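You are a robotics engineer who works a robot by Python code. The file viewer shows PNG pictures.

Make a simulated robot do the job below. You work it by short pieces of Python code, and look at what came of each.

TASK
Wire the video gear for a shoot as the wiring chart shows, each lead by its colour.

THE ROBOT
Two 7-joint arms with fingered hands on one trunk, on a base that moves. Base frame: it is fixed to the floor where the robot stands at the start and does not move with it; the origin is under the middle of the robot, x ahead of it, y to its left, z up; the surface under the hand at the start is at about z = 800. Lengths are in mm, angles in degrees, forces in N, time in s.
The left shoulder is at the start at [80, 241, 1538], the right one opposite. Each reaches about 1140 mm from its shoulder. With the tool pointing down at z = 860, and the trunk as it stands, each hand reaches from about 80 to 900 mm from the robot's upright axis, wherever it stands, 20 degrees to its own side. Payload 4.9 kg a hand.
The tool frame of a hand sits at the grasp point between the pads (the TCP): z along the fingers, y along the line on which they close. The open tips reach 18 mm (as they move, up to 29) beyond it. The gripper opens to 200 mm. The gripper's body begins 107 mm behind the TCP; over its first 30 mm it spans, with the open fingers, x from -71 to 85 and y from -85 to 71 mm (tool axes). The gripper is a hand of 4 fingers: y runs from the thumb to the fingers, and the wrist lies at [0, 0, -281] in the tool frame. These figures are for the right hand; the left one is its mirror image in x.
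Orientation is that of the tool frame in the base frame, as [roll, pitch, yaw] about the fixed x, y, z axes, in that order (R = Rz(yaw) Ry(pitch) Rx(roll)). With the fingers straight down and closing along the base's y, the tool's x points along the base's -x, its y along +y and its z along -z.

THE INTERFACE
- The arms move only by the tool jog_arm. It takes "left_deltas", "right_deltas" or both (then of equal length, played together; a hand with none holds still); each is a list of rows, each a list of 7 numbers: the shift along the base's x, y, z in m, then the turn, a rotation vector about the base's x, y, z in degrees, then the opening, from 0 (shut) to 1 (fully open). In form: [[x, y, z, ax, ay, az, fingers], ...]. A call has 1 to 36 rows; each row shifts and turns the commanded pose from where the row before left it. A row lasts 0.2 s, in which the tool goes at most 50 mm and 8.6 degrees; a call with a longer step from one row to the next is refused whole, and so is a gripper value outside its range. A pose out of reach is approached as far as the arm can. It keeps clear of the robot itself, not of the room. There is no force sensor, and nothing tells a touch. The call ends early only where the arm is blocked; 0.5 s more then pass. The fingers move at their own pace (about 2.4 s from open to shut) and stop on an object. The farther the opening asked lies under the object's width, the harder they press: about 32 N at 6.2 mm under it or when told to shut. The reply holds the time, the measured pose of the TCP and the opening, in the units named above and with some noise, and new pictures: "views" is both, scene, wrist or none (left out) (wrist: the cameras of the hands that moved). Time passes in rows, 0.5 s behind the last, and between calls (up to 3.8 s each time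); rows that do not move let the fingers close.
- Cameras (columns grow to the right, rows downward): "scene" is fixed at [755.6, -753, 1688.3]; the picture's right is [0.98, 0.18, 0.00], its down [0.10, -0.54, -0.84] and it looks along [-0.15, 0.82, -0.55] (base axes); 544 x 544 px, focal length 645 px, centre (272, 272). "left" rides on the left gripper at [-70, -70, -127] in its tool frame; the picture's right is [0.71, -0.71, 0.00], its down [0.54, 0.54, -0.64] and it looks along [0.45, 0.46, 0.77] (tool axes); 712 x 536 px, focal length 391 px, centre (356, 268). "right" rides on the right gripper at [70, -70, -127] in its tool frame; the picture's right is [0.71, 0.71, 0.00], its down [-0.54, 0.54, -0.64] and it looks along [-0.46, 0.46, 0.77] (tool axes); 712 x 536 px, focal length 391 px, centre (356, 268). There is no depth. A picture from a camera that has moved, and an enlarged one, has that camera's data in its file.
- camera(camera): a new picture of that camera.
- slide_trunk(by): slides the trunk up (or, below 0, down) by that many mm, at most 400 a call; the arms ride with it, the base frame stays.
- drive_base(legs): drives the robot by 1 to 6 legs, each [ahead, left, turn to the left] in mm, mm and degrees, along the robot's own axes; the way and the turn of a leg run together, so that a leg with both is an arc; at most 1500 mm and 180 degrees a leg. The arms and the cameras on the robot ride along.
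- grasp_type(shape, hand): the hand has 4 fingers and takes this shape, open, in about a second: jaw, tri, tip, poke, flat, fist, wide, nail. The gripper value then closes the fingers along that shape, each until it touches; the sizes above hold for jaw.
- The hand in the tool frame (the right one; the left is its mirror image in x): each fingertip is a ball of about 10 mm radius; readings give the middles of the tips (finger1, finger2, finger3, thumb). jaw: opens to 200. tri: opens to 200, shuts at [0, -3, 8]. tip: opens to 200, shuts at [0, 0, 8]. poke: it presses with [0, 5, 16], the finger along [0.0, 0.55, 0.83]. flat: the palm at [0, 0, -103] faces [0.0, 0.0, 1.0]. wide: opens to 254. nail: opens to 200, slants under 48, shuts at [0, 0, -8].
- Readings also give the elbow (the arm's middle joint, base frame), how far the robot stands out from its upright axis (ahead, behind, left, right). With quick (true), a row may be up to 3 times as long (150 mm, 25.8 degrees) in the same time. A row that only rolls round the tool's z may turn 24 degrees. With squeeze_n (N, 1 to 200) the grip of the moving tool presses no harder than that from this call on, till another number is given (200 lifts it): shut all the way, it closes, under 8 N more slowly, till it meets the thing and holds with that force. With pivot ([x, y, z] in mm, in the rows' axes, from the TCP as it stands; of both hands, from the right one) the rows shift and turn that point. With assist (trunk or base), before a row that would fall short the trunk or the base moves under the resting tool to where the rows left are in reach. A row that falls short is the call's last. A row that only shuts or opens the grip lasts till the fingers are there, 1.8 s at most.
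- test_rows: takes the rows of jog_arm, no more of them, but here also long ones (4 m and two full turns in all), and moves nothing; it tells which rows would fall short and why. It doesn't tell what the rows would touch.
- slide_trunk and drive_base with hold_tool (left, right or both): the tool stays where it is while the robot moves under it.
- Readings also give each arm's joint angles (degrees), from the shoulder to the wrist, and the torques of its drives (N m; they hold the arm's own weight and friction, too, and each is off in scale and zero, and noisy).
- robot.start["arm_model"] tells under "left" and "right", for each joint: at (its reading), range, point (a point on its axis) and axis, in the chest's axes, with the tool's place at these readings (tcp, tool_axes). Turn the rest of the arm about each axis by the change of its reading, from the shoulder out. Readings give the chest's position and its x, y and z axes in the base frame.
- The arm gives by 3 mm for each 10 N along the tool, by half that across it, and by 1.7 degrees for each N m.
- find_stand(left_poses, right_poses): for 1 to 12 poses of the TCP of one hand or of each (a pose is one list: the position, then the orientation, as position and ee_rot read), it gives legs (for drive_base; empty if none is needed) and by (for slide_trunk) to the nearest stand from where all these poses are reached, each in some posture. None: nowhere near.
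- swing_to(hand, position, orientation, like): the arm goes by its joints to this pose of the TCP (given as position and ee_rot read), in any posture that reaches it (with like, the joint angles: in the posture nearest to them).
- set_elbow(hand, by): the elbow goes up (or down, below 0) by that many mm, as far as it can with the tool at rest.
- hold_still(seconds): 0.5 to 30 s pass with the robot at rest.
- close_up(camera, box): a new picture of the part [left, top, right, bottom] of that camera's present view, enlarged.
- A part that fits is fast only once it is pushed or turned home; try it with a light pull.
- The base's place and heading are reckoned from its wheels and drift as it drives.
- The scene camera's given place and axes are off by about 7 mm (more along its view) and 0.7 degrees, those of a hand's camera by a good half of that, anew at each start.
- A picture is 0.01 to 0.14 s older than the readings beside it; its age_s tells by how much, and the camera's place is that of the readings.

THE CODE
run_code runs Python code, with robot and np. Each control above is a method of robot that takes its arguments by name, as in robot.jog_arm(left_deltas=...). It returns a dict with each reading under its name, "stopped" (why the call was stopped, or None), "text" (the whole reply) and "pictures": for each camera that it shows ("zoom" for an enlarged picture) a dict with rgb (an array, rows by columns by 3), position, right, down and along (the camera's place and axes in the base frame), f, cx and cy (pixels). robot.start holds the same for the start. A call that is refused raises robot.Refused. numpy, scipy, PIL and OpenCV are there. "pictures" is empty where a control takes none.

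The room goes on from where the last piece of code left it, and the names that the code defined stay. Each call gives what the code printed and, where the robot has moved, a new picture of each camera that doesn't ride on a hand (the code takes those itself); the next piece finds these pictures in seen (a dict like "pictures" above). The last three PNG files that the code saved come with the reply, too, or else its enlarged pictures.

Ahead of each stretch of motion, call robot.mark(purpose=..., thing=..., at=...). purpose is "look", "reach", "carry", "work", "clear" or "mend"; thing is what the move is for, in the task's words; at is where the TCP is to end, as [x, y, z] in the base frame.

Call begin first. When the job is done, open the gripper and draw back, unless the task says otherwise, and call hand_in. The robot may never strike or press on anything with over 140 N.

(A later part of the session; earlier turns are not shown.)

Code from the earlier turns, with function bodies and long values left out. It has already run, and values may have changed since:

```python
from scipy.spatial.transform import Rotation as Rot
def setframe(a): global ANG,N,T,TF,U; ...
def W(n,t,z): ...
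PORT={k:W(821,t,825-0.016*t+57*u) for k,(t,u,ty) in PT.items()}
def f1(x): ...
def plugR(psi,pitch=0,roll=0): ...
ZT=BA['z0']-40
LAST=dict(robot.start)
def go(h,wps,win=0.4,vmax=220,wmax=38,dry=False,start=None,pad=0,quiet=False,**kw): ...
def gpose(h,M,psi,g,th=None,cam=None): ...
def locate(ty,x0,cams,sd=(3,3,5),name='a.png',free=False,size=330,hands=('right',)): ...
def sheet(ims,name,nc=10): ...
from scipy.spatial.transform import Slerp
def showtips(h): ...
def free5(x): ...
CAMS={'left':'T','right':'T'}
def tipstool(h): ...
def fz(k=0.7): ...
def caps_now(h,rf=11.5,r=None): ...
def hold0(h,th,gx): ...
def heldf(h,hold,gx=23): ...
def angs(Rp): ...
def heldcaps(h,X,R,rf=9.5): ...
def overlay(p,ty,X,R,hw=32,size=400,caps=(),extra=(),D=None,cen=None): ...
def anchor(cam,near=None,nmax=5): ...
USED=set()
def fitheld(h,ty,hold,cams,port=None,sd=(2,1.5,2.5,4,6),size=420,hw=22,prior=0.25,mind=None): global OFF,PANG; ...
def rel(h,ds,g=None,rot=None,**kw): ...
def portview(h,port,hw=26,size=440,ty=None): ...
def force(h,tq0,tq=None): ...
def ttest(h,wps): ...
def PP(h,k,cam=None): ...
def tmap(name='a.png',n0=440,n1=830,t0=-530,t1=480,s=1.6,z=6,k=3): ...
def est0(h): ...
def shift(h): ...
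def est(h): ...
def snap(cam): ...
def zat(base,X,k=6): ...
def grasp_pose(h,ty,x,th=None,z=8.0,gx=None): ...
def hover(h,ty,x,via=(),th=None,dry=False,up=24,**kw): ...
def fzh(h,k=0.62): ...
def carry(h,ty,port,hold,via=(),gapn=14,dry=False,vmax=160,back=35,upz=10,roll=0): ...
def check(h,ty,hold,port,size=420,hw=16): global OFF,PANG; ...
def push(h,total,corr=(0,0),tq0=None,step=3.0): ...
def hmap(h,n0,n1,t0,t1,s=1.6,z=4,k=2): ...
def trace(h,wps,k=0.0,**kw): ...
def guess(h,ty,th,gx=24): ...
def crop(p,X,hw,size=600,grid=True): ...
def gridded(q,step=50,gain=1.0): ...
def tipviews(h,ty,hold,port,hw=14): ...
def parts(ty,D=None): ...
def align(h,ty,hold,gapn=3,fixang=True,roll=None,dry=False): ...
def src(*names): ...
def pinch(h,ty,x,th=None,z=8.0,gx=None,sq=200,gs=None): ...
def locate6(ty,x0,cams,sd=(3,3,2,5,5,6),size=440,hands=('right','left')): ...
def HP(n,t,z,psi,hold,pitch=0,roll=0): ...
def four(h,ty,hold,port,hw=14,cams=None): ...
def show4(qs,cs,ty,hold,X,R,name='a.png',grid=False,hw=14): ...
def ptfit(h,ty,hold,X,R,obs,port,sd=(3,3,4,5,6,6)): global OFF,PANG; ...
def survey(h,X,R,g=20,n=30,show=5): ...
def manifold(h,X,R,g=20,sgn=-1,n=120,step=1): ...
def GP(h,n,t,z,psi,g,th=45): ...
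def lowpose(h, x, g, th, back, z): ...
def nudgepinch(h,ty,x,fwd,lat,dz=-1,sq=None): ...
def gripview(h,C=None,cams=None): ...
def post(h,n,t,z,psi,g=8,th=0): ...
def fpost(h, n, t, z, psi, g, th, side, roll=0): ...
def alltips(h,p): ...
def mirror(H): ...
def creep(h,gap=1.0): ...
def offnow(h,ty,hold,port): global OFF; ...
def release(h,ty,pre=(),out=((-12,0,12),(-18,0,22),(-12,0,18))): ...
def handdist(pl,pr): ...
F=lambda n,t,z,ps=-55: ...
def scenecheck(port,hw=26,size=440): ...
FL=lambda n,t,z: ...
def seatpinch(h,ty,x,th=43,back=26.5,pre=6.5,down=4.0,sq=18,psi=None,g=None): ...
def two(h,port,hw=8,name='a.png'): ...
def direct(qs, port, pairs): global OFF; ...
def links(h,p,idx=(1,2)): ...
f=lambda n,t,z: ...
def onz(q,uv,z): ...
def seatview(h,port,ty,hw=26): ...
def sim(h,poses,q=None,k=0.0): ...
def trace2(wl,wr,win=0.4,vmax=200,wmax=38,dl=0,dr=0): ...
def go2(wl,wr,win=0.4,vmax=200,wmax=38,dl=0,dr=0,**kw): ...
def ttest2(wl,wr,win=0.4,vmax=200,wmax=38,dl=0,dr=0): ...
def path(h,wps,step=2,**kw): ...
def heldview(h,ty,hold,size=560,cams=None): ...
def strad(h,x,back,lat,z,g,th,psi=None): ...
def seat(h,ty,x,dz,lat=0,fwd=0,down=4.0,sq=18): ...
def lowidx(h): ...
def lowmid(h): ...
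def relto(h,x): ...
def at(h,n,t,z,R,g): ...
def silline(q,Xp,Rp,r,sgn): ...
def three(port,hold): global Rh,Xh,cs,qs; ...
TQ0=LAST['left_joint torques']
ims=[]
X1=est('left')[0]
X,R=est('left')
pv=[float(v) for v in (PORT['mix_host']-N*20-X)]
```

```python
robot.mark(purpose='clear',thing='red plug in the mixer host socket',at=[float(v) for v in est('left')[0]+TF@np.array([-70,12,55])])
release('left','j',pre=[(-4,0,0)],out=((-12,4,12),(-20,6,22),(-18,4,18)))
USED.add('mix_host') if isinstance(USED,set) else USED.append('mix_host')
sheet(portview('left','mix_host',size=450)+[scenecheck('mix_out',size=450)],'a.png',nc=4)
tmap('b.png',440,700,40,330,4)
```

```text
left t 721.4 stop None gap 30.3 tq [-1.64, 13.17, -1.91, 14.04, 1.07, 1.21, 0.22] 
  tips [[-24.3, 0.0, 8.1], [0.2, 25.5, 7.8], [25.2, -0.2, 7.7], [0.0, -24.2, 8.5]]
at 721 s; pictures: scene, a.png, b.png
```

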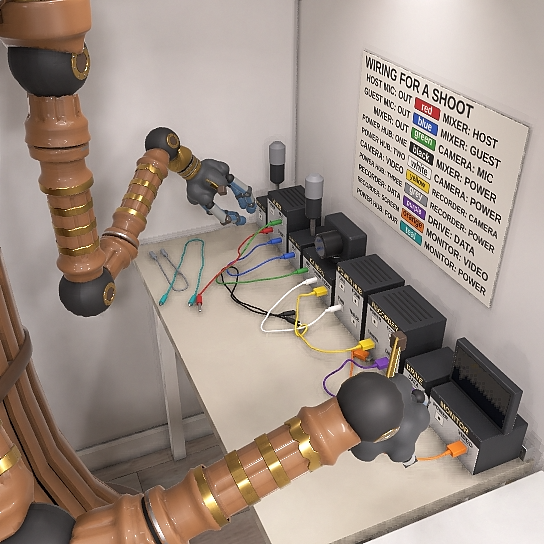

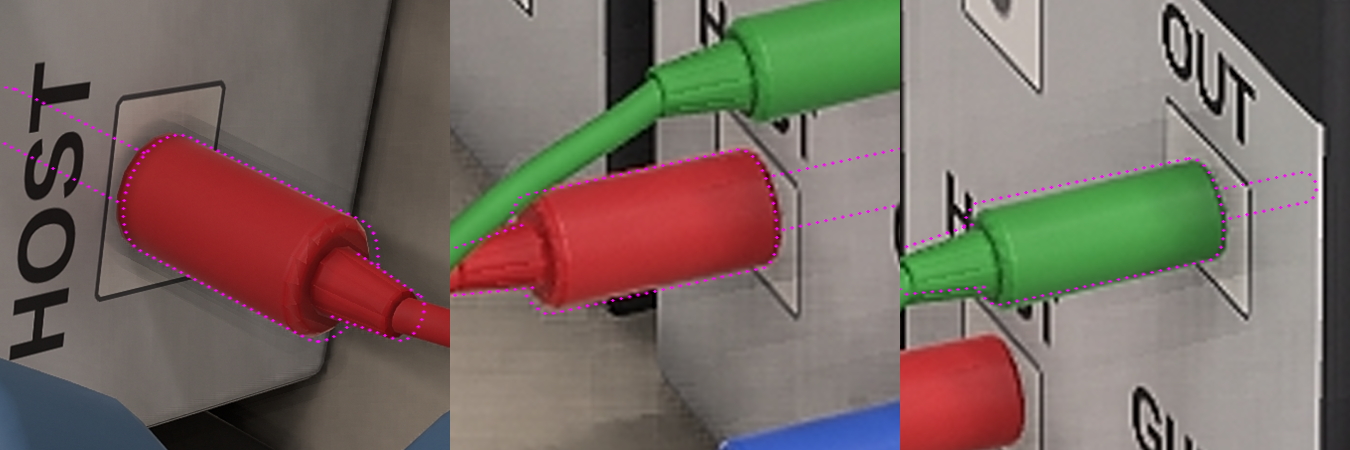

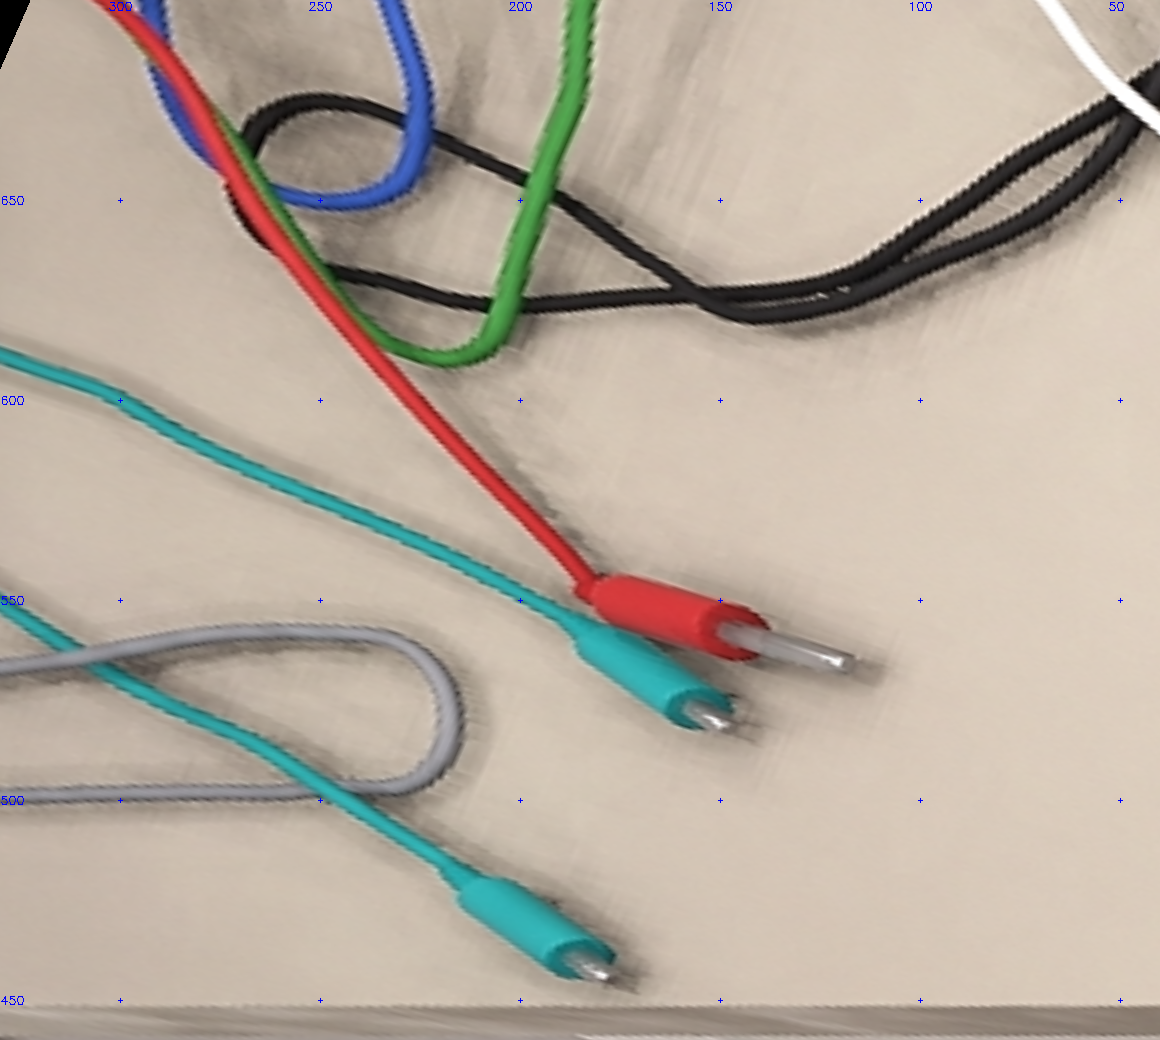

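```python
CAMS['left']='T'
xR,im1=locate('j',(542,146,-105),['scene'],hands=('left',),size=450,name=None)
xT,im2=locate('b',(523,155,-124),['scene'],hands=('left',),size=450,name=None);sheet(im1+im2,'a.png')
for th in (42,34):
    p=strad('left',xR,14,10,22,32,th);print(th);manifold('left',p[0],p[1],32,-1,n=70)
print(LAST['left_joint angles'],f1(np.array(LAST['left_elbow'])@TF));showtips('left')
```

```text
plug [541.8, 145.9, -105.5] 0.75
plug [523.6, 156.4, -124.6] 0.8
42
   (5, [7, 64, 126, 115, -70, -110, -75], [663, -55, 1193], (115, 'wrist', 'lwall'))
   (11, [11, 69, 128, 115, -74, -104, -77], [686, -37, 1223], (115, 'wrist', 'lwall'))
   (0, [34, 90, 147, 115, -93, -71, -80], [744, 115, 1374], (115, 'wrist', 'lwall'))
   (0, [35, 91, 148, 115, -94, -70, -80], [744, 123, 1380], (115, 'wrist', 'lwall'))
   (1, [-14, -27, 64, 115, 67, -114, 35], [198, 255, 1003], (115, 'wrist', 'lwall'))
   (7, [-19, -33, 64, 115, 71, -108, 37], [191, 293, 1023], (115, 'wrist', 'lwall'))
   (9, [-21, -34, 64, 115, 73, -106, 38], [190, 304, 1029], (115, 'wrist', 'lwall'))
   (13, [-24, -38, 64, 115, 75, -102, 39], [188, 328, 1044], (102, 'elbow', 'lwall'))
   (15, [-25, -39, 63, 115, 77, -100, 40], [188, 339, 1052], (91, 'elbow', 'lwall'))
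   (21, [-29, -45, 62, 115, 80, -94, 41], [192, 374, 1078], (56, 'elbow', 'lwall'))
   (16, [-33, -50, 61, 115, 84, -88, 42], [199, 405, 1105], (25, 'elbow', 'lwall'))
   (5, [-41, -61, 56, 115, 92, -74, 42], [232, 467, 1173], (-37, 'elbow', 'lwall'))
   (3, [-42, -63, 55, 115, 93, -72, 42], [238, 473, 1182], (-43, 'elbow', 'lwall'))
34
   (1, [-4, 58, 124, 121, -58, -114, -68], [607, -109, 1152], (147, 'wrist', 'lwall'))
   (5, [-1, 62, 125, 121, -62, -110, -71], [630, -102, 1176], (147, 'wrist', 'lwall'))
   (13, [4, 69, 128, 121, -67, -102, -75], [668, -81, 1223], (147, 'wrist', 'lwall'))
   (3, [26, 89, 144, 121, -83, -71, -83], [743, 52, 1370], (147, 'elbow', 'bwall'))
   (2, [28, 91, 145, 121, -84, -68, -84], [745, 68, 1382], (145, 'elbow', 'bwall'))
   (0, [-8, -26, 58, 121, 57, -115, 35], [191, 234, 997], (147, 'wrist', 'lwall'))
   (1, [-10, -27, 59, 121, 59, -114, 36], [189, 245, 1002], (147, 'wrist', 'lwall'))
   (9, [-18, -34, 60, 121, 64, -106, 41], [182, 297, 1028], (133, 'elbow', 'lwall'))
   (14, [-23, -39, 60, 121, 68, -101, 43], [181, 330, 1048], (100, 'elbow', 'lwall'))
   (15, [-24, -40, 60, 121, 68, -100, 43], [182, 337, 1052], (93, 'elbow', 'lwall'))
   (21, [-28, -45, 60, 121, 72, -94, 46], [186, 371, 1077], (59, 'elbow', 'lwall'))
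   (11, [-36, -55, 57, 121, 78, -82, 49], [207, 433, 1134], (-3, 'elbow', 'lwall'))
   (8, [-38, -58, 56, 121, 80, -78, 50], [217, 451, 1153], (-21, 'elbow', 'lwall'))
   (5, [-41, -61, 55, 121, 81, -74, 50], [227, 464, 1170], (-34, 'elbow', 'lwall'))
   (4, [-42, -62, 55, 121, 82, -73, 51], [232, 470, 1178], (-40, 'elbow', 'lwall'))
   (3, [-42, -63, 54, 121, 82, -72, 51], [236, 474, 1184], (-44, 'elbow', 'lwall'))
   (0, [107, 92, -147, 121, 110, -27, 45], [447, 514, 1393], (-60, 'elbow', 'lwall'))
[83.1, -7.2, -0.1, 125.6, 31.5, -89.3, 12.8] [291.9, 81.8, 958.7]
  tips [[-24.3, 0.0, 8.1], [0.2, 25.5, 7.8], [25.2, -0.2, 7.7], [0.0, -24.2, 8.5]] 
  in table frame [[751.0, 346.2, 116.4], [747.4, 381.1, 112.5], [720.9, 374.6, 89.2], [725.9, 340.4, 93.7]]
at 721 s; pictures: scene, a.png
```

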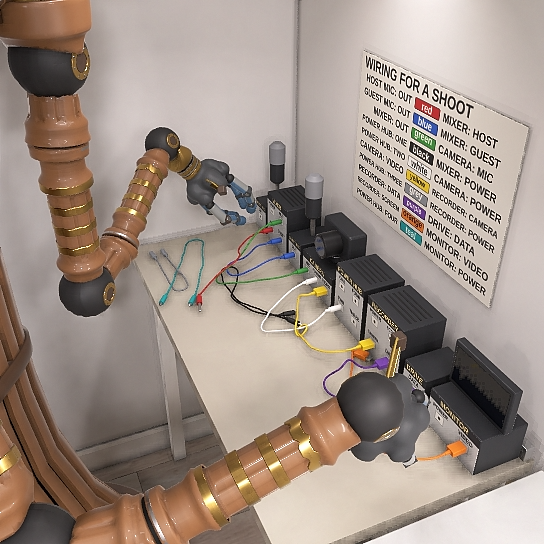

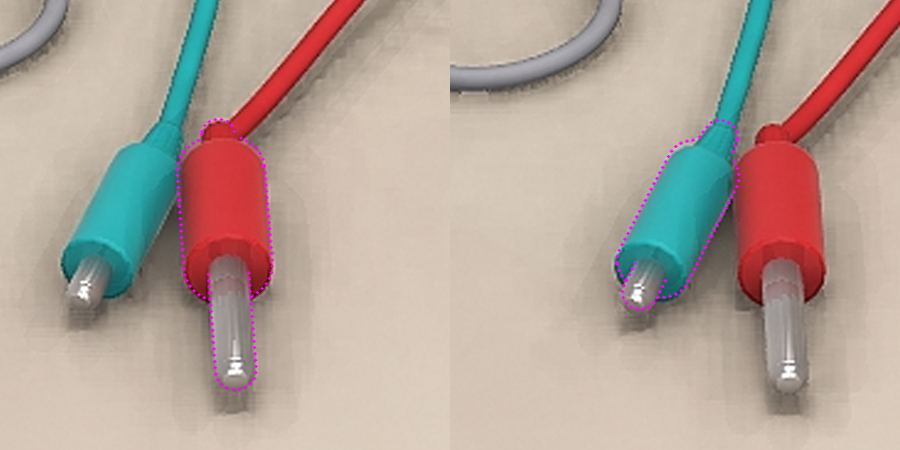

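```python
hov=strad('left',xR,16,8,52,32,40)
Ra=est('left')[1];sl=Slerp([0,1],Rot.from_matrix([Ra,hov[1]]))
wl=[at('left',700,335,112,sl(0.12).as_matrix(),32)+(150,),at('left',620,215,92,sl(0.62).as_matrix(),32)+(150,),hov+(120,)]
path('left',wl+[strad('left',xR,14,8,22,32,40)+(50,)],step=2)
```

```text
[ 83.  -7.  -1. 125.  31. -89.  13.] 0 elb [290.  80. 960.] wr [ 544.  367. 1118.] (55, 'finger', 'mixer')
[ 83.  -7.   0. 127.  32. -96.  13.] 0 elb [290.  81. 960.] wr [ 537.  368. 1130.] (72, 'palm', 'lwall')
[  82.   -6.    0.  128.   33. -109.   13.] 0 elb [293.  85. 960.] wr [ 539.  365. 1142.] (80, 'wrist', 'lwall')
[   2.  -19.   66.  128.   49. -106.   30.] 0 elb [209. 189. 980.] wr [ 553.  356. 1142.] (89, 'wrist', 'lwall')
[  -1.  -18.   65.  126.   53. -115.   32.] 0 elb [215. 192. 980.] wr [ 570.  345. 1131.] (100, 'wrist', 'lwall')
[ -11.  -26.   67.  123.   63. -114.   37.] 0 elb [ 196.  244. 1000.] wr [ 585.  337. 1110.] (108, 'wrist', 'lwall')
[ -15.  -29.   66.  120.   68. -115.   39.] 0 elb [ 195.  264. 1008.] wr [ 598.  326. 1084.] (119, 'wrist', 'lwall')
[ -15.  -29.   63.  118.   67. -113.   37.] 0 elb [ 192.  264. 1009.] wr [ 599.  323. 1064.] (122, 'wrist', 'lwall')
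[ -14.  -29.   63.  117.   66. -112.   36.] 0 elb [ 191.  264. 1009.] wr [ 599.  323. 1055.] (122, 'wrist', 'lwall')
['every row is in reach'] 16
at 721 s; pictures: scene
```

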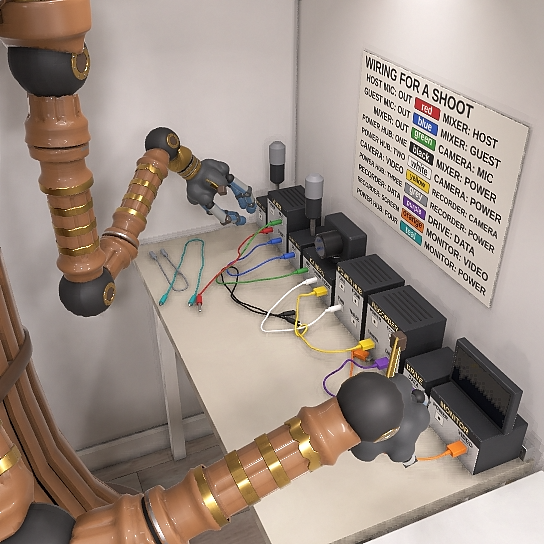

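```python
robot.mark(purpose='reach',thing='second plug of the red lead',at=[float(v) for v in strad('left',xR,26,30,10,32,40)[0]])
wl=[at('left',700,325,110,sl(0.1).as_matrix(),32)+(140,),at('left',615,195,85,sl(0.6).as_matrix(),32)+(140,)]
print(ttest('left',wl))
go('left',wl,win=0.3)
path('left',[hov+(100,),strad('left',xR,14,8,22,32,40)+(50,)],step=2)
```

```text
['every row is in reach']
left t 724.6 stop None gap 31.9 q [  19.  -16.   49.  130.   47. -115.   28.] elb [214. 144. 969.] tq [-0.15, 2.51, 0.45, 12.55, 1.18, 0.31, 0.11]
  err [-4.0, 2.7, 2.3] [ 0.3  0.2 -0.2]
[  19.  -15.   49.  129.   46. -115.   28.] 0 elb [216. 144. 971.] wr [ 554.  323. 1132.] (122, 'wrist', 'lwall')
[   3.  -20.   59.  127.   53. -115.   33.] 0 elb [199. 191. 983.] wr [ 565.  326. 1124.] (118, 'wrist', 'lwall')
[ -13.  -28.   65.  123.   65. -113.   39.] 0 elb [ 190.  258. 1007.] wr [ 588.  327. 1100.] (118, 'wrist', 'lwall')
[ -14.  -28.   64.  119.   67. -115.   38.] 0 elb [ 195.  260. 1006.] wr [ 599.  324. 1074.] (121, 'wrist', 'lwall')
[ -14.  -28.   63.  117.   66. -113.   36.] 0 elb [ 192.  260. 1007.] wr [ 599.  323. 1057.] (122, 'wrist', 'lwall')
['every row is in reach'] 9
at 725 s; pictures: scene
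```

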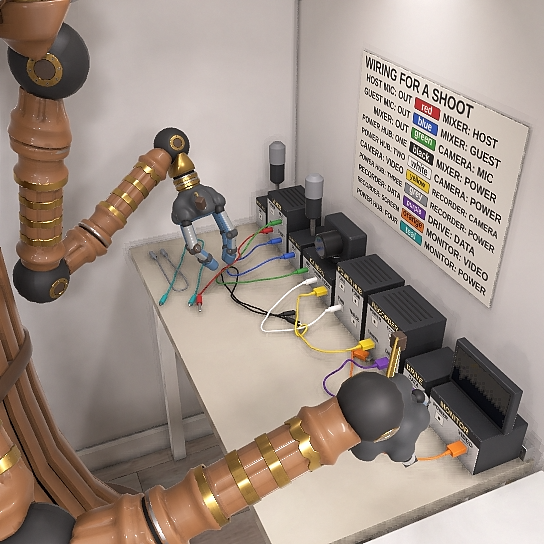

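```python
go('left',[hov+(100,)],win=0.3)
xR,_=locate('j',xR,['left','scene'],hands=('left',),size=500)
sheet([hmap('left',490,620,90,240,7)],'b.png');print(relto('left',xR))
```

```text
left t 726.1 stop None gap 31.9 q [ -15.  -30.   65.  120.   69. -114.   39.] elb [ 190.  273. 1012.] tq [-0.76, -7.85, 4.03, 11.8, 1.56, 0.03, 0.11]
  err [0.6, 0.7, -3.0] [-0.1 -0.1 -0.1]
plug [541.4, 145.8, -104.8] 0.67
[[-16.9, 27.4, 49.5], [-16.7, -9.1, 49.1]]
at 726 s; pictures: scene, a.png, b.png
```

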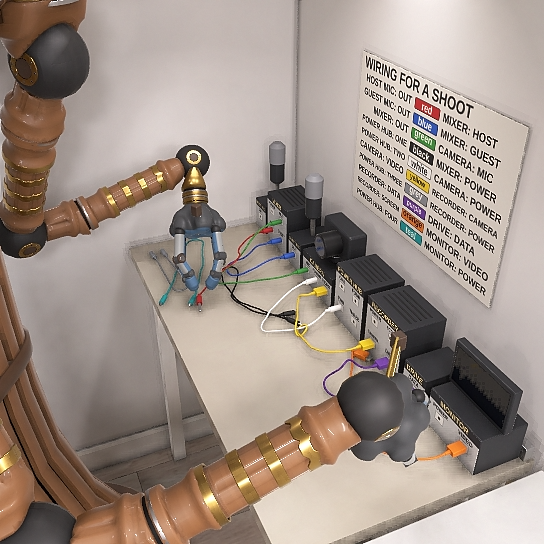

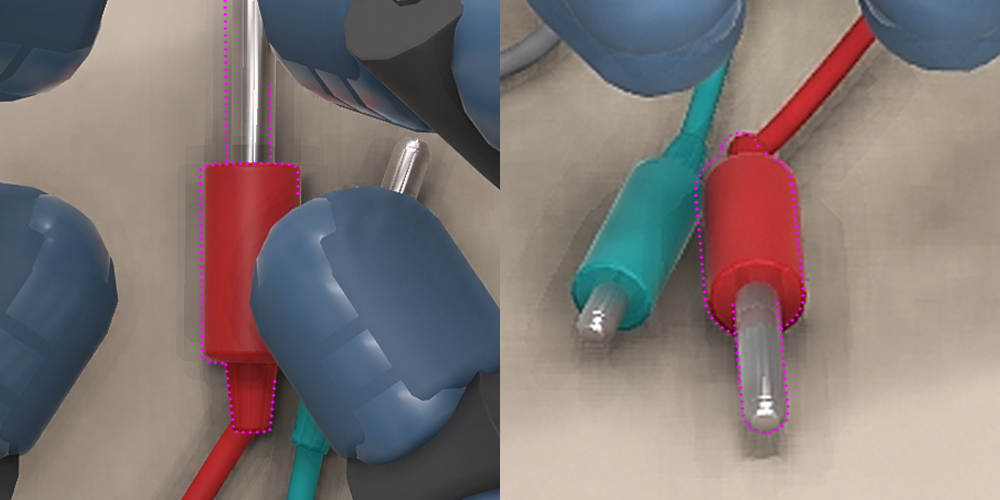

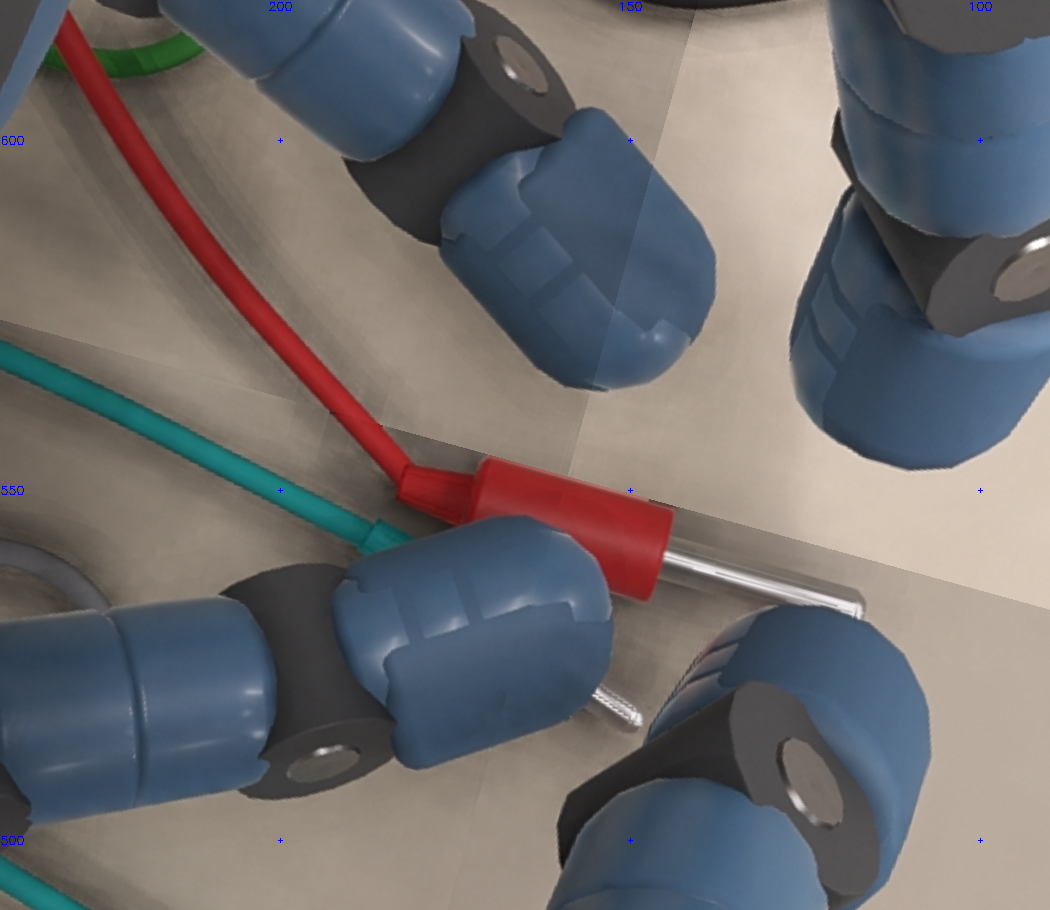

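```python
wps=[strad('left',xR,17,8,30,32,40)+(60,),strad('left',xR,17,8,21.5,32,40)+(30,),strad('left',xR,18,16,19.5,32,40)+(25,),strad('left',xR,20,26,14.5,32,40)+(30,),strad('left',xR,22,37,13.5,32,40)+(30,)]
go('left',wps,win=0.2,quiet=True);print(relto('left',xR),LAST['left_joint angles'])
sheet([hmap('left',500,640,80,240,6)],'b.png')
```

```text
[[-21.9, 55.1, 16.9], [-19.2, 20.5, 21.8]] [-29.4, -39.4, 65.6, 114.2, 75.4, -98.8, 42.0]
at 728 s; pictures: scene, b.png
```

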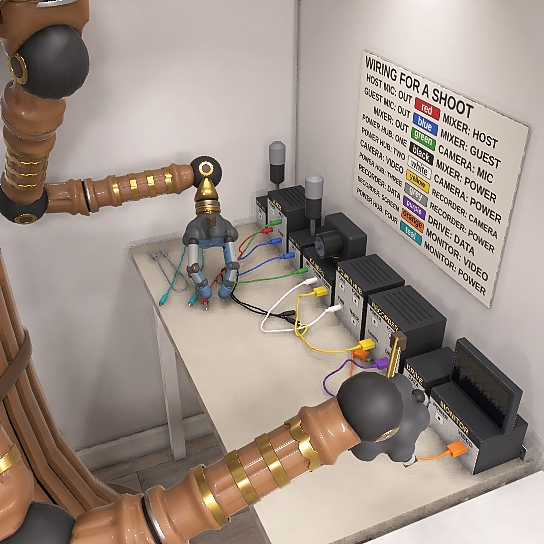

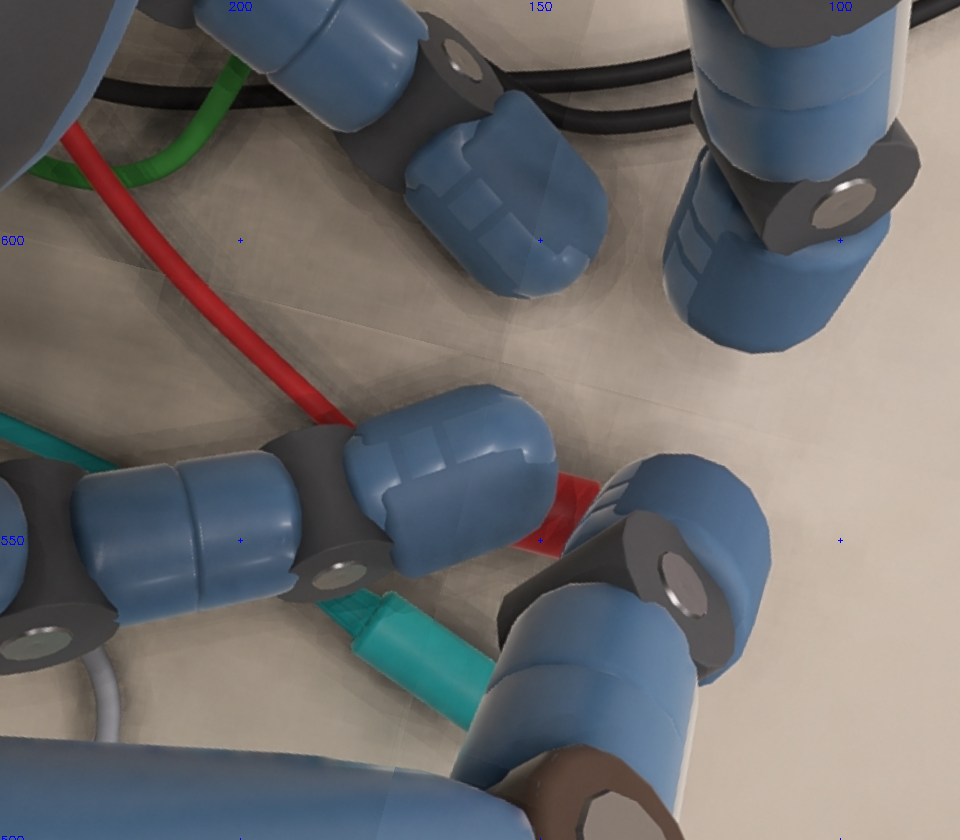

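```python
robot.mark(purpose='mend',thing='second plug of the red lead',at=[float(v) for v in strad('left',xR,26,30,10,32,40)[0]])
rel('left',[[0,0,7],[0,0,7]])
go('left',[strad('left',xR,20,17,30,32,40)+(40,)],win=0.2)
x2,_=locate('j',(553,142,-104),['left','scene'],hands=('left',),size=500,sd=(4,4,8))
xT,_=locate('b',xT,['left','scene'],hands=('left',),size=500,name='c.png')
sheet([hmap('left',500,640,80,240,6)],'b.png');print(relto('left',x2))
```

```text
left t 729.5 stop None gap 32.8 tq [-0.61, -14.3, 7.12, 11.36, 1.72, 0.15, 0.09] 
  tips [[-24.3, 0.0, 8.1], [0.0, 25.9, 7.5], [30.5, 2.4, 9.8], [0.7, -24.6, 9.0]]
left t 730.8 stop None gap 32.3 q [-28. -44.  63. 117.  78. -96.  43.] elb [ 196.  370. 1074.] tq [-1.44, -14.75, 6.87, 10.96, 1.67, 0.06, 0.19]
  err [2.8, 0.3, -1.5] [-0.   0.1  0.1]
plug [541.6, 144.8, -100.3] 0.45
plug [521.8, 156.4, -120.1] 0.71
[[-19.2, 39.1, 28.9], [-22.0, 2.3, 28.2]]
at 731 s; pictures: scene, a.png, c.png, b.png
```

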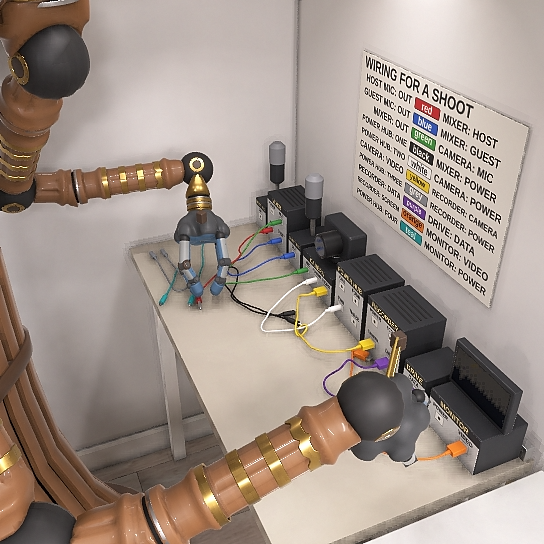

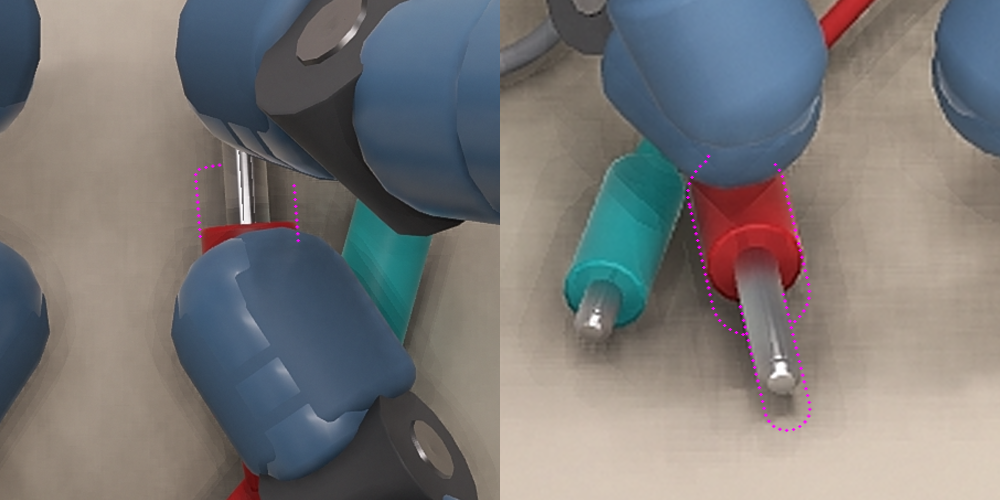

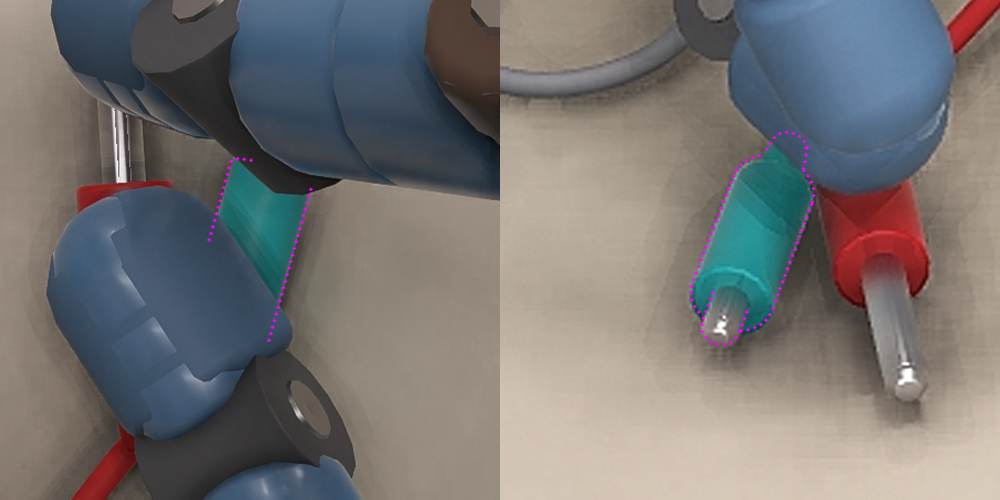

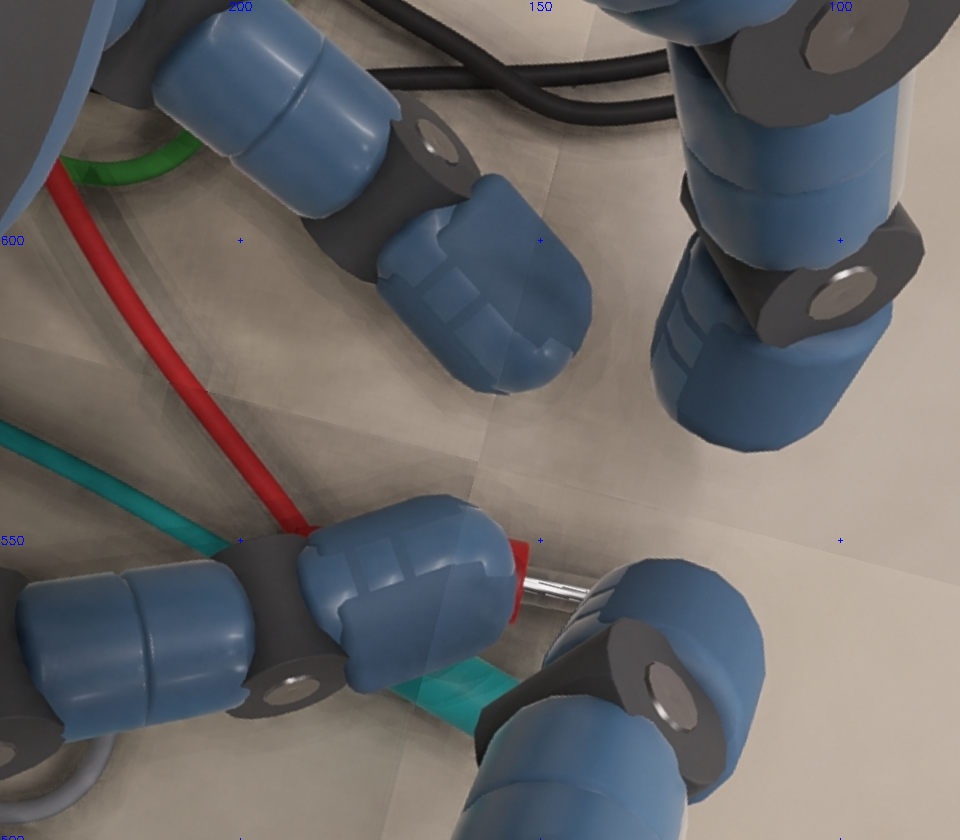

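```python
x2,_=locate('j',(543,153,-101),['left','scene'],hands=('left',),size=500,sd=(2,2,3))
pp=strad('left',x2,-19,0,7,20,36,-86);print(alltips('left',pp),links('left',pp))
path('left',[strad('left',x2,-19,0,32,20,36,-86)+(60,),pp+(40,)],step=2)
```

```text
plug [543.1, 153.2, -100.2] 0.72
[[555.5, 112.6, 23.6], [553.9, 135.5, 7.0], [525.6, 133.5, 7.0], [527.2, 110.7, 23.6]] [[[554, 135, 7], [564, 159, 18], [576, 191, 38], [572, 228, 90]], [[526, 133, 7], [512, 155, 18], [496, 186, 38], [495, 222, 90]]]
[-29. -44.  64. 117.  78. -96.  43.] 0 elb [ 197.  370. 1072.] wr [ 609.  327. 1061.] (60, 'elbow', 'lwall')
[-23. -44.  60. 121.  75. -93.  48.] 0 elb [ 168.  357. 1071.] wr [ 581.  317. 1066.] (73, 'elbow', 'lwall')
[-14. -45.  52. 127.  70. -87.  56.] 0 elb [ 121.  334. 1075.] wr [ 534.  296. 1070.] (96, 'elbow', 'lwall')
[-13. -45.  50. 126.  68. -85.  56.] 0 elb [ 116.  328. 1074.] wr [ 529.  292. 1056.] (102, 'elbow', 'lwall')
[-13. -45.  49. 125.  68. -84.  56.] 0 elb [ 116.  327. 1073.] wr [ 529.  292. 1049.] (103, 'elbow', 'lwall')
['every row is in reach'] 8
at 731 s; pictures: scene, a.png
```

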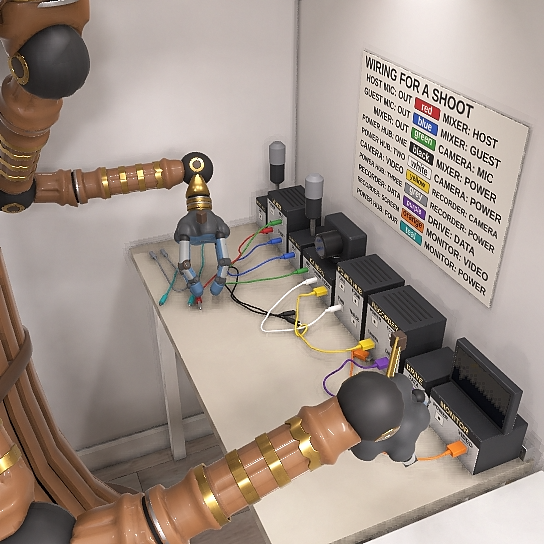

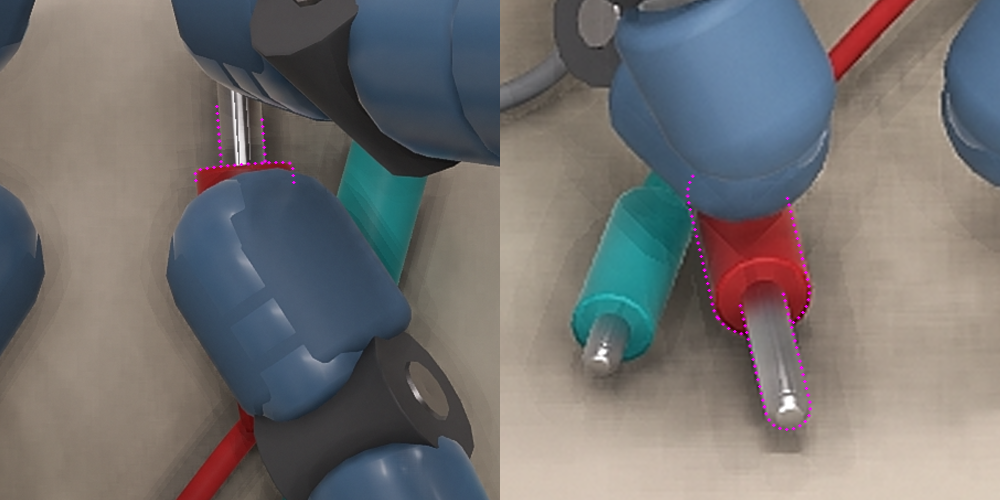

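```python
go('left',[strad('left',x2,-19,0,30,20,36,-86)+(60,),strad('left',x2,-19,0,14,20,36,-86)+(40,),strad('left',x2,-19,0,8,20,36,-86)+(25,)],win=0.2,quiet=True);print(relto('left',x2));im0=fzh('left',0.7)
rel('left',[[0,0,-1.8],[0,0,-1.2],[0,0,0]],0,squeeze_n=12);print(relto('left',x2))
X,R=est('left');sheet([im0,zat(snap('left'),X+R@lowmid('left'),2.5)['rgb']],'a.png',nc=2)
```

```text
[[16.9, 10.2, 12.1], [23.7, -16.0, 10.8]]
left t 733.7 stop None gap 0.1 tq [-0.74, -13.25, 4.08, 10.94, 1.0, -0.02, 0.06] 
  tips [[-12.1, -0.4, 10.5], [0.1, 10.1, 9.8], [15.1, 0.1, 8.2], [-0.6, -9.5, 10.3]]
[[25.1, 6.9, 10.5], [25.8, -11.2, 9.7]]
at 734 s; pictures: scene, a.png
```

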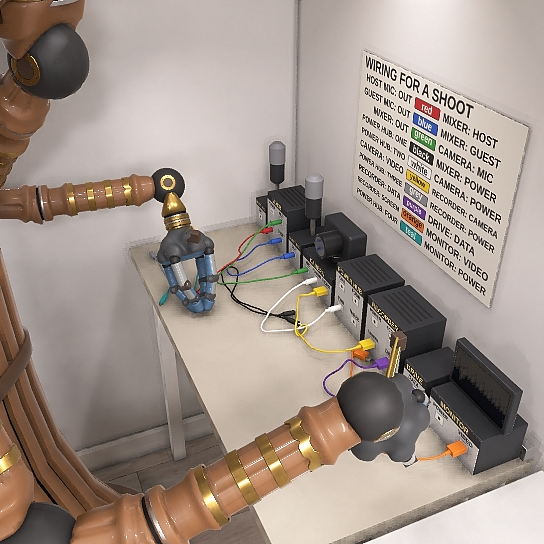

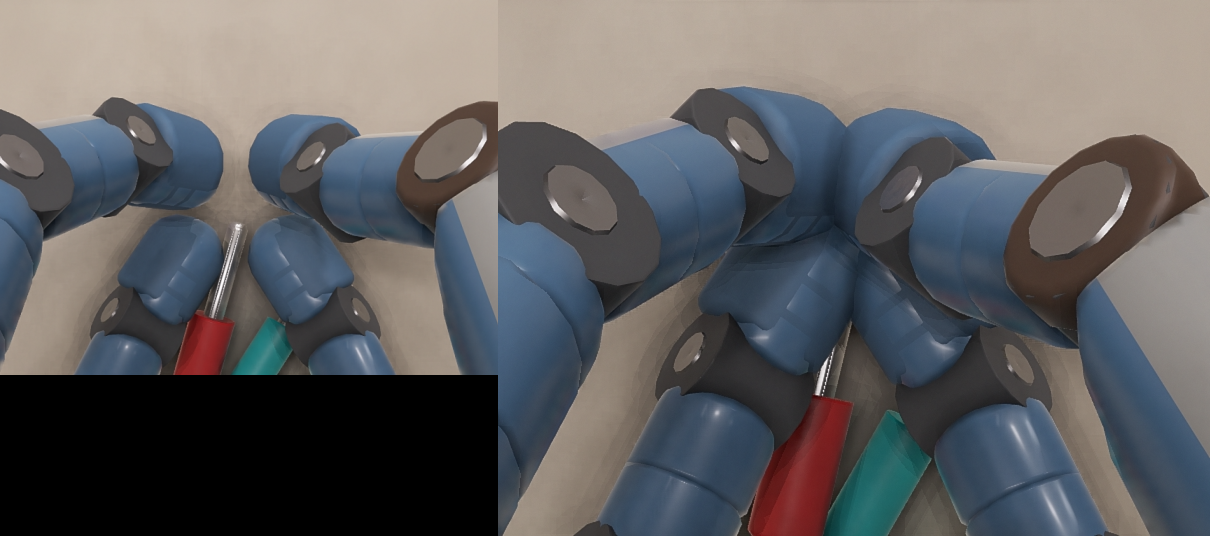

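```python
rel('left',[[0,0,4],[5,-3,2.5],[10,-7,0],[12,-8,0],[9,-7,0],[3,-2,0]]);showtips('left')
X,R=est('left');sheet([zat(snap('left'),X+R@lowmid('left')+T*25,2)['rgb']],'a.png',nc=2)
tmap('b.png',500,660,60,260,4.5)
```

```text
left t 735.8 stop None gap 0.1 tq [-0.48, -10.13, 4.73, 12.72, 1.37, 0.54, 0.17] 
  tips [[-11.0, 1.7, 9.7], [0.9, 8.1, 7.0], [10.5, 1.8, 7.0], [-0.8, -8.7, 8.6]]
  tips [[-11.0, 1.7, 9.7], [0.9, 8.1, 7.0], [10.5, 1.8, 7.0], [-0.8, -8.7, 8.6]] 
  in table frame [[587.9, 90.1, 23.3], [583.2, 101.9, 17.9], [571.8, 103.0, 16.5], [573.3, 89.7, 24.3]]
at 736 s; pictures: scene, a.png, b.png
```

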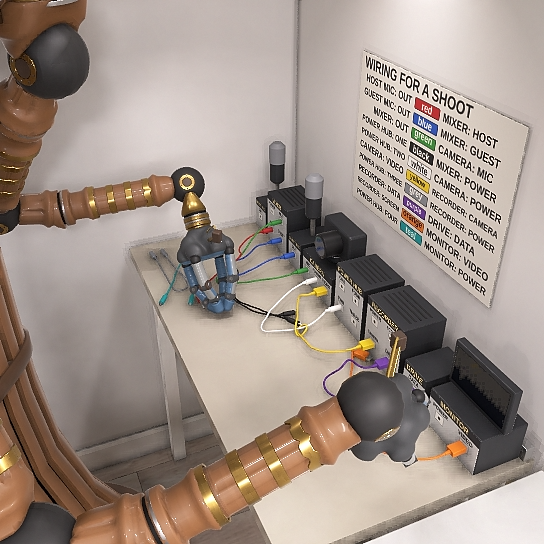

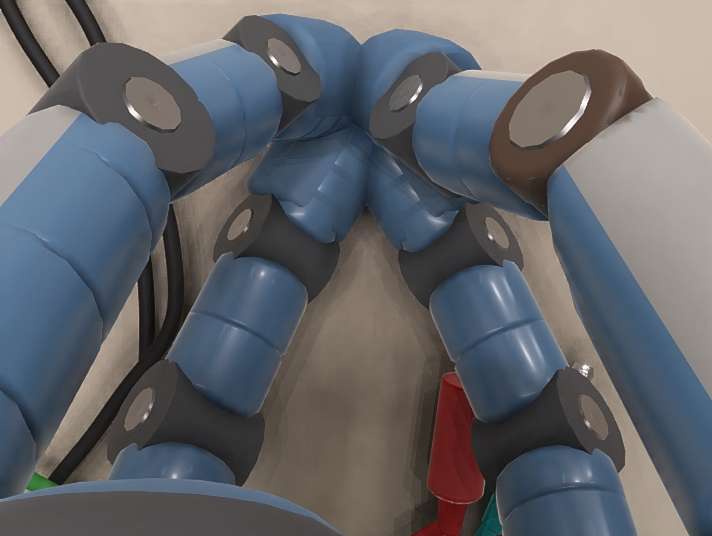

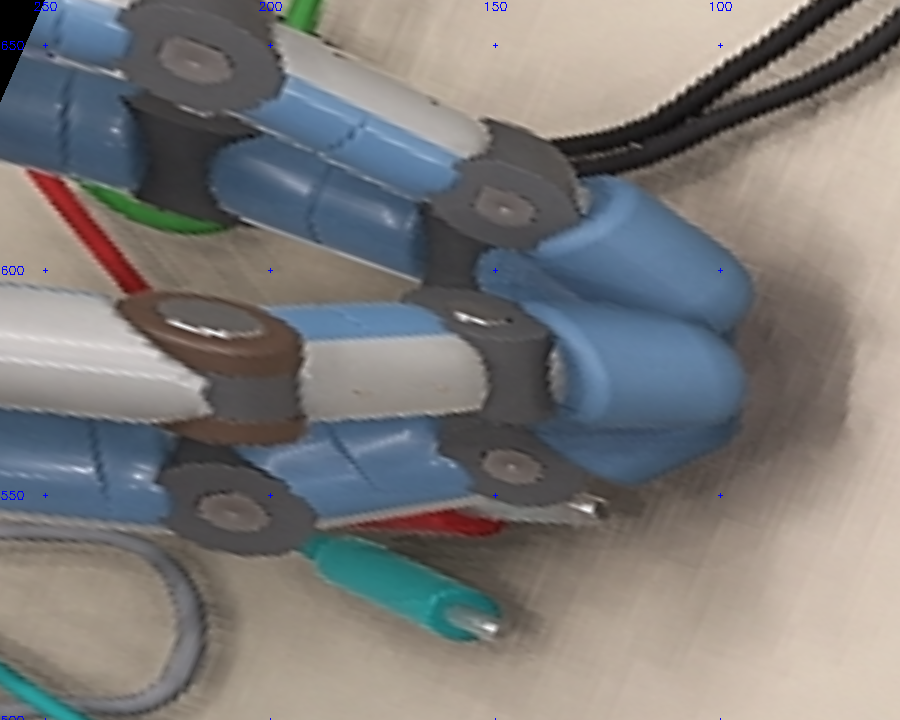

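```python
xg=np.array([547,156,-92.])
go('left',[gpose('left',W(570,118,ZT+32),-88,10,36)+(60,),strad('left',xg,7,0,34,10,36)+(70,)],win=0.25)
print(relto('left',xg))
x2,_=locate('j',xg,['left','scene'],hands=('left',),size=500,sd=(3,3,4));print(relto('left',x2))
```

```text
left t 737.5 stop None gap 9.5 q [-17. -46.  57. 124.  73. -90.  51.] elb [ 135.  346. 1081.] tq [-1.25, -13.06, 6.19, 11.61, 1.37, 0.3, 0.12]
  err [-1.4, 1.3, 2.0] [0.  0.1 0.1]
[[-8.3, 8.8, 35.3], [-7.5, -11.1, 36.5]]
plug [547.9, 155.3, -92.3] 0.69
[[-9.1, 7.8, 35.3], [-8.2, -12.1, 36.5]]
at 738 s; pictures: scene, a.png
```

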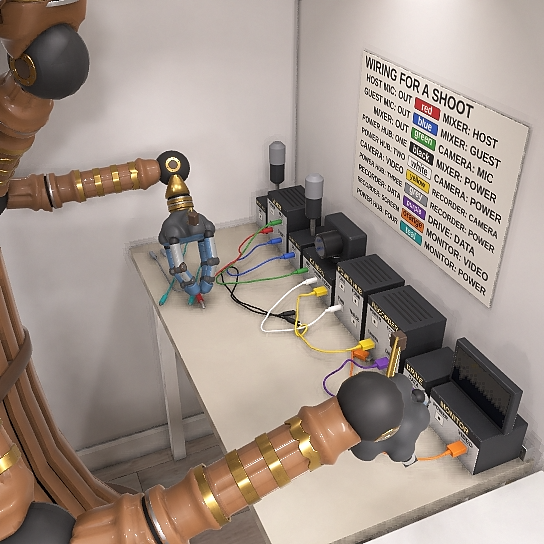

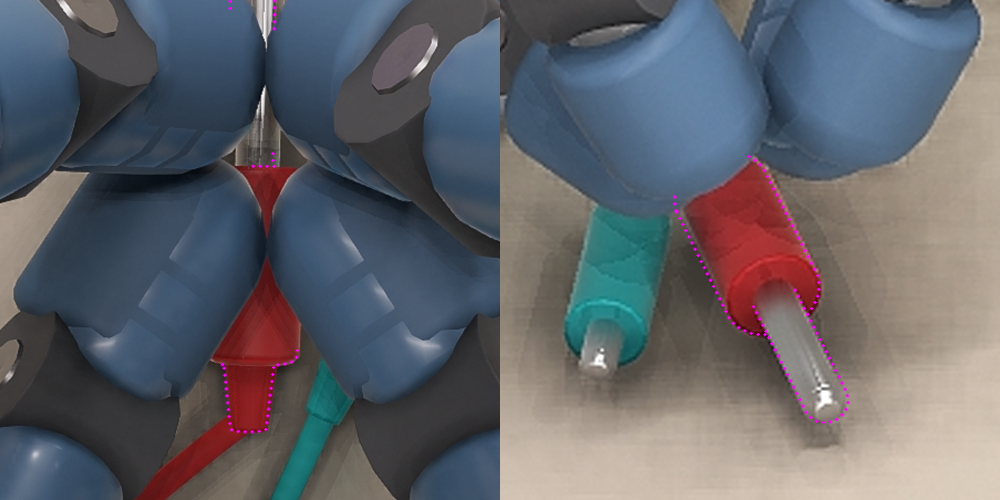

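```python
TQ0=LAST['left_joint torques']
rel('left',[[1.2,1,-7],[1,1,-6],[0,0,-3],[0,0,-1.8]]);print(relto('left',x2),force('left',TQ0))
rel('left',[[4,-2,0],[8,-5,0],[9,-7,0],[8,-7,0],[4,-4,0]]);print(relto('left',x2),force('left',TQ0))
X,R=est('left');sheet([zat(snap('left'),X+R@lowmid('left')+T*10,2)['rgb'],zat(snap('scene'),X+R@lowmid('left'),6)['rgb']],'a.png',nc=2)
```

```text
left t 738.8 stop None gap 9.9 tq [-1.46, -12.42, 5.62, 10.28, 0.96, 0.38, 0.08] 
  tips [[-14.2, -0.2, 8.5], [-0.9, 14.7, 8.5], [13.3, -1.8, 6.8], [0.1, -15.0, 8.5]]
[[-9.2, 10.5, 19.4], [-8.7, -11.3, 21.7]] [0.4, -0.6, -3.4]
left t 740.3 stop None gap 10.2 tq [-1.1, -11.65, 4.7, 11.42, 1.25, 0.74, 0.06] 
  tips [[-14.2, -0.2, 8.5], [-0.5, 15.7, 8.1], [17.3, -0.4, 9.5], [0.1, -15.0, 8.5]]
[[11.9, 46.3, 18.2], [12.0, 22.3, 16.3]] [1.5, -2.3, -3.7]
at 740 s; pictures: scene, a.png
```

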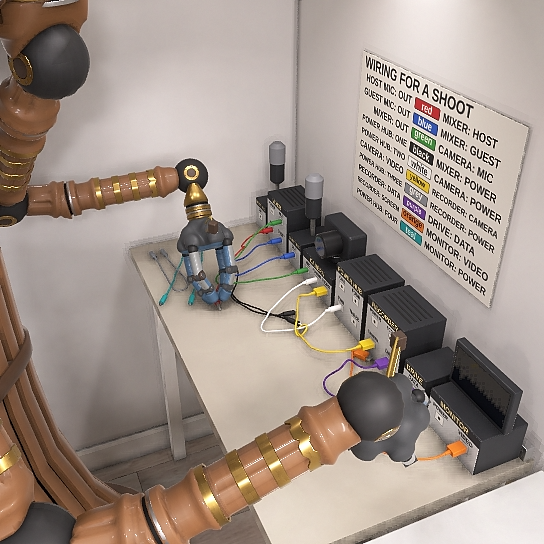

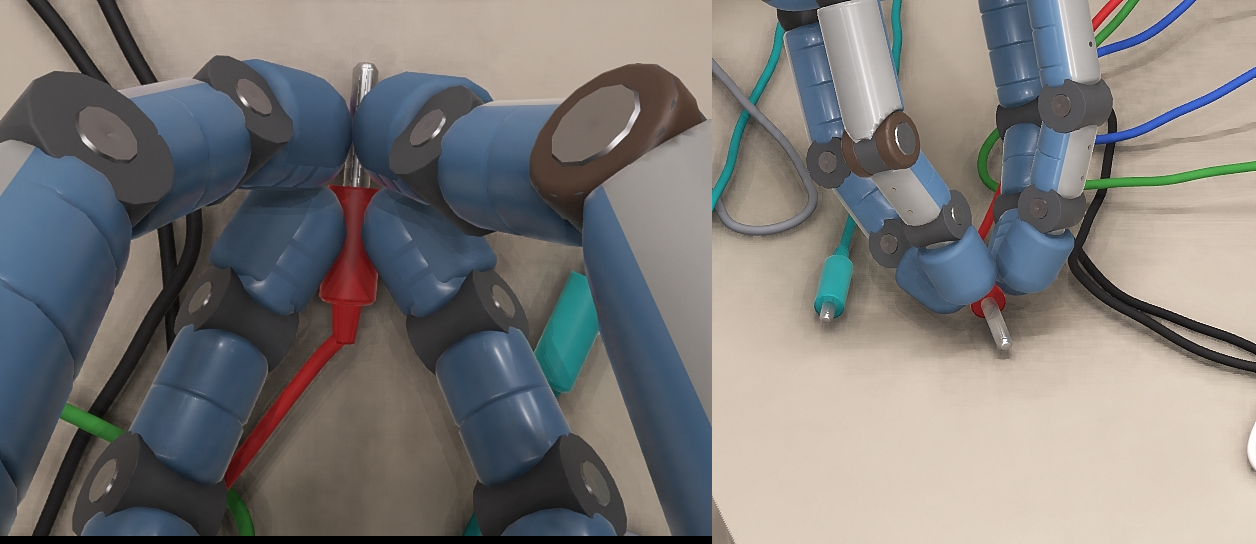

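```python
robot.mark(purpose='reach',thing='second plug of the red lead',at=[float(v) for v in est('left')[0]+T*10])
rel('left',[[0,0,3,0,0,0,32],[0,2,1.5,0,0,0,32],[0,4,0,0,0,0,32],[0,4,0,0,0,0,32]])
x3,_=locate('j',(581,134,-96),['left','scene'],hands=('left',),size=600,sd=(4,5,5));print(relto('left',x3))
```

```text
left t 741.4 stop None gap 33.0 tq [-1.21, -11.54, 6.19, 11.92, 1.53, 0.33, 0.07] 
  tips [[-25.1, -0.1, 8.1], [1.1, 25.6, 8.6], [25.7, -0.5, 7.8], [0.8, -25.7, 7.7]]
plug [582.0, 135.6, -93.7] 0.66
[[-22.4, 15.5, 16.7], [-20.7, -20.3, 18.0]]
at 741 s; pictures: scene, a.png
```

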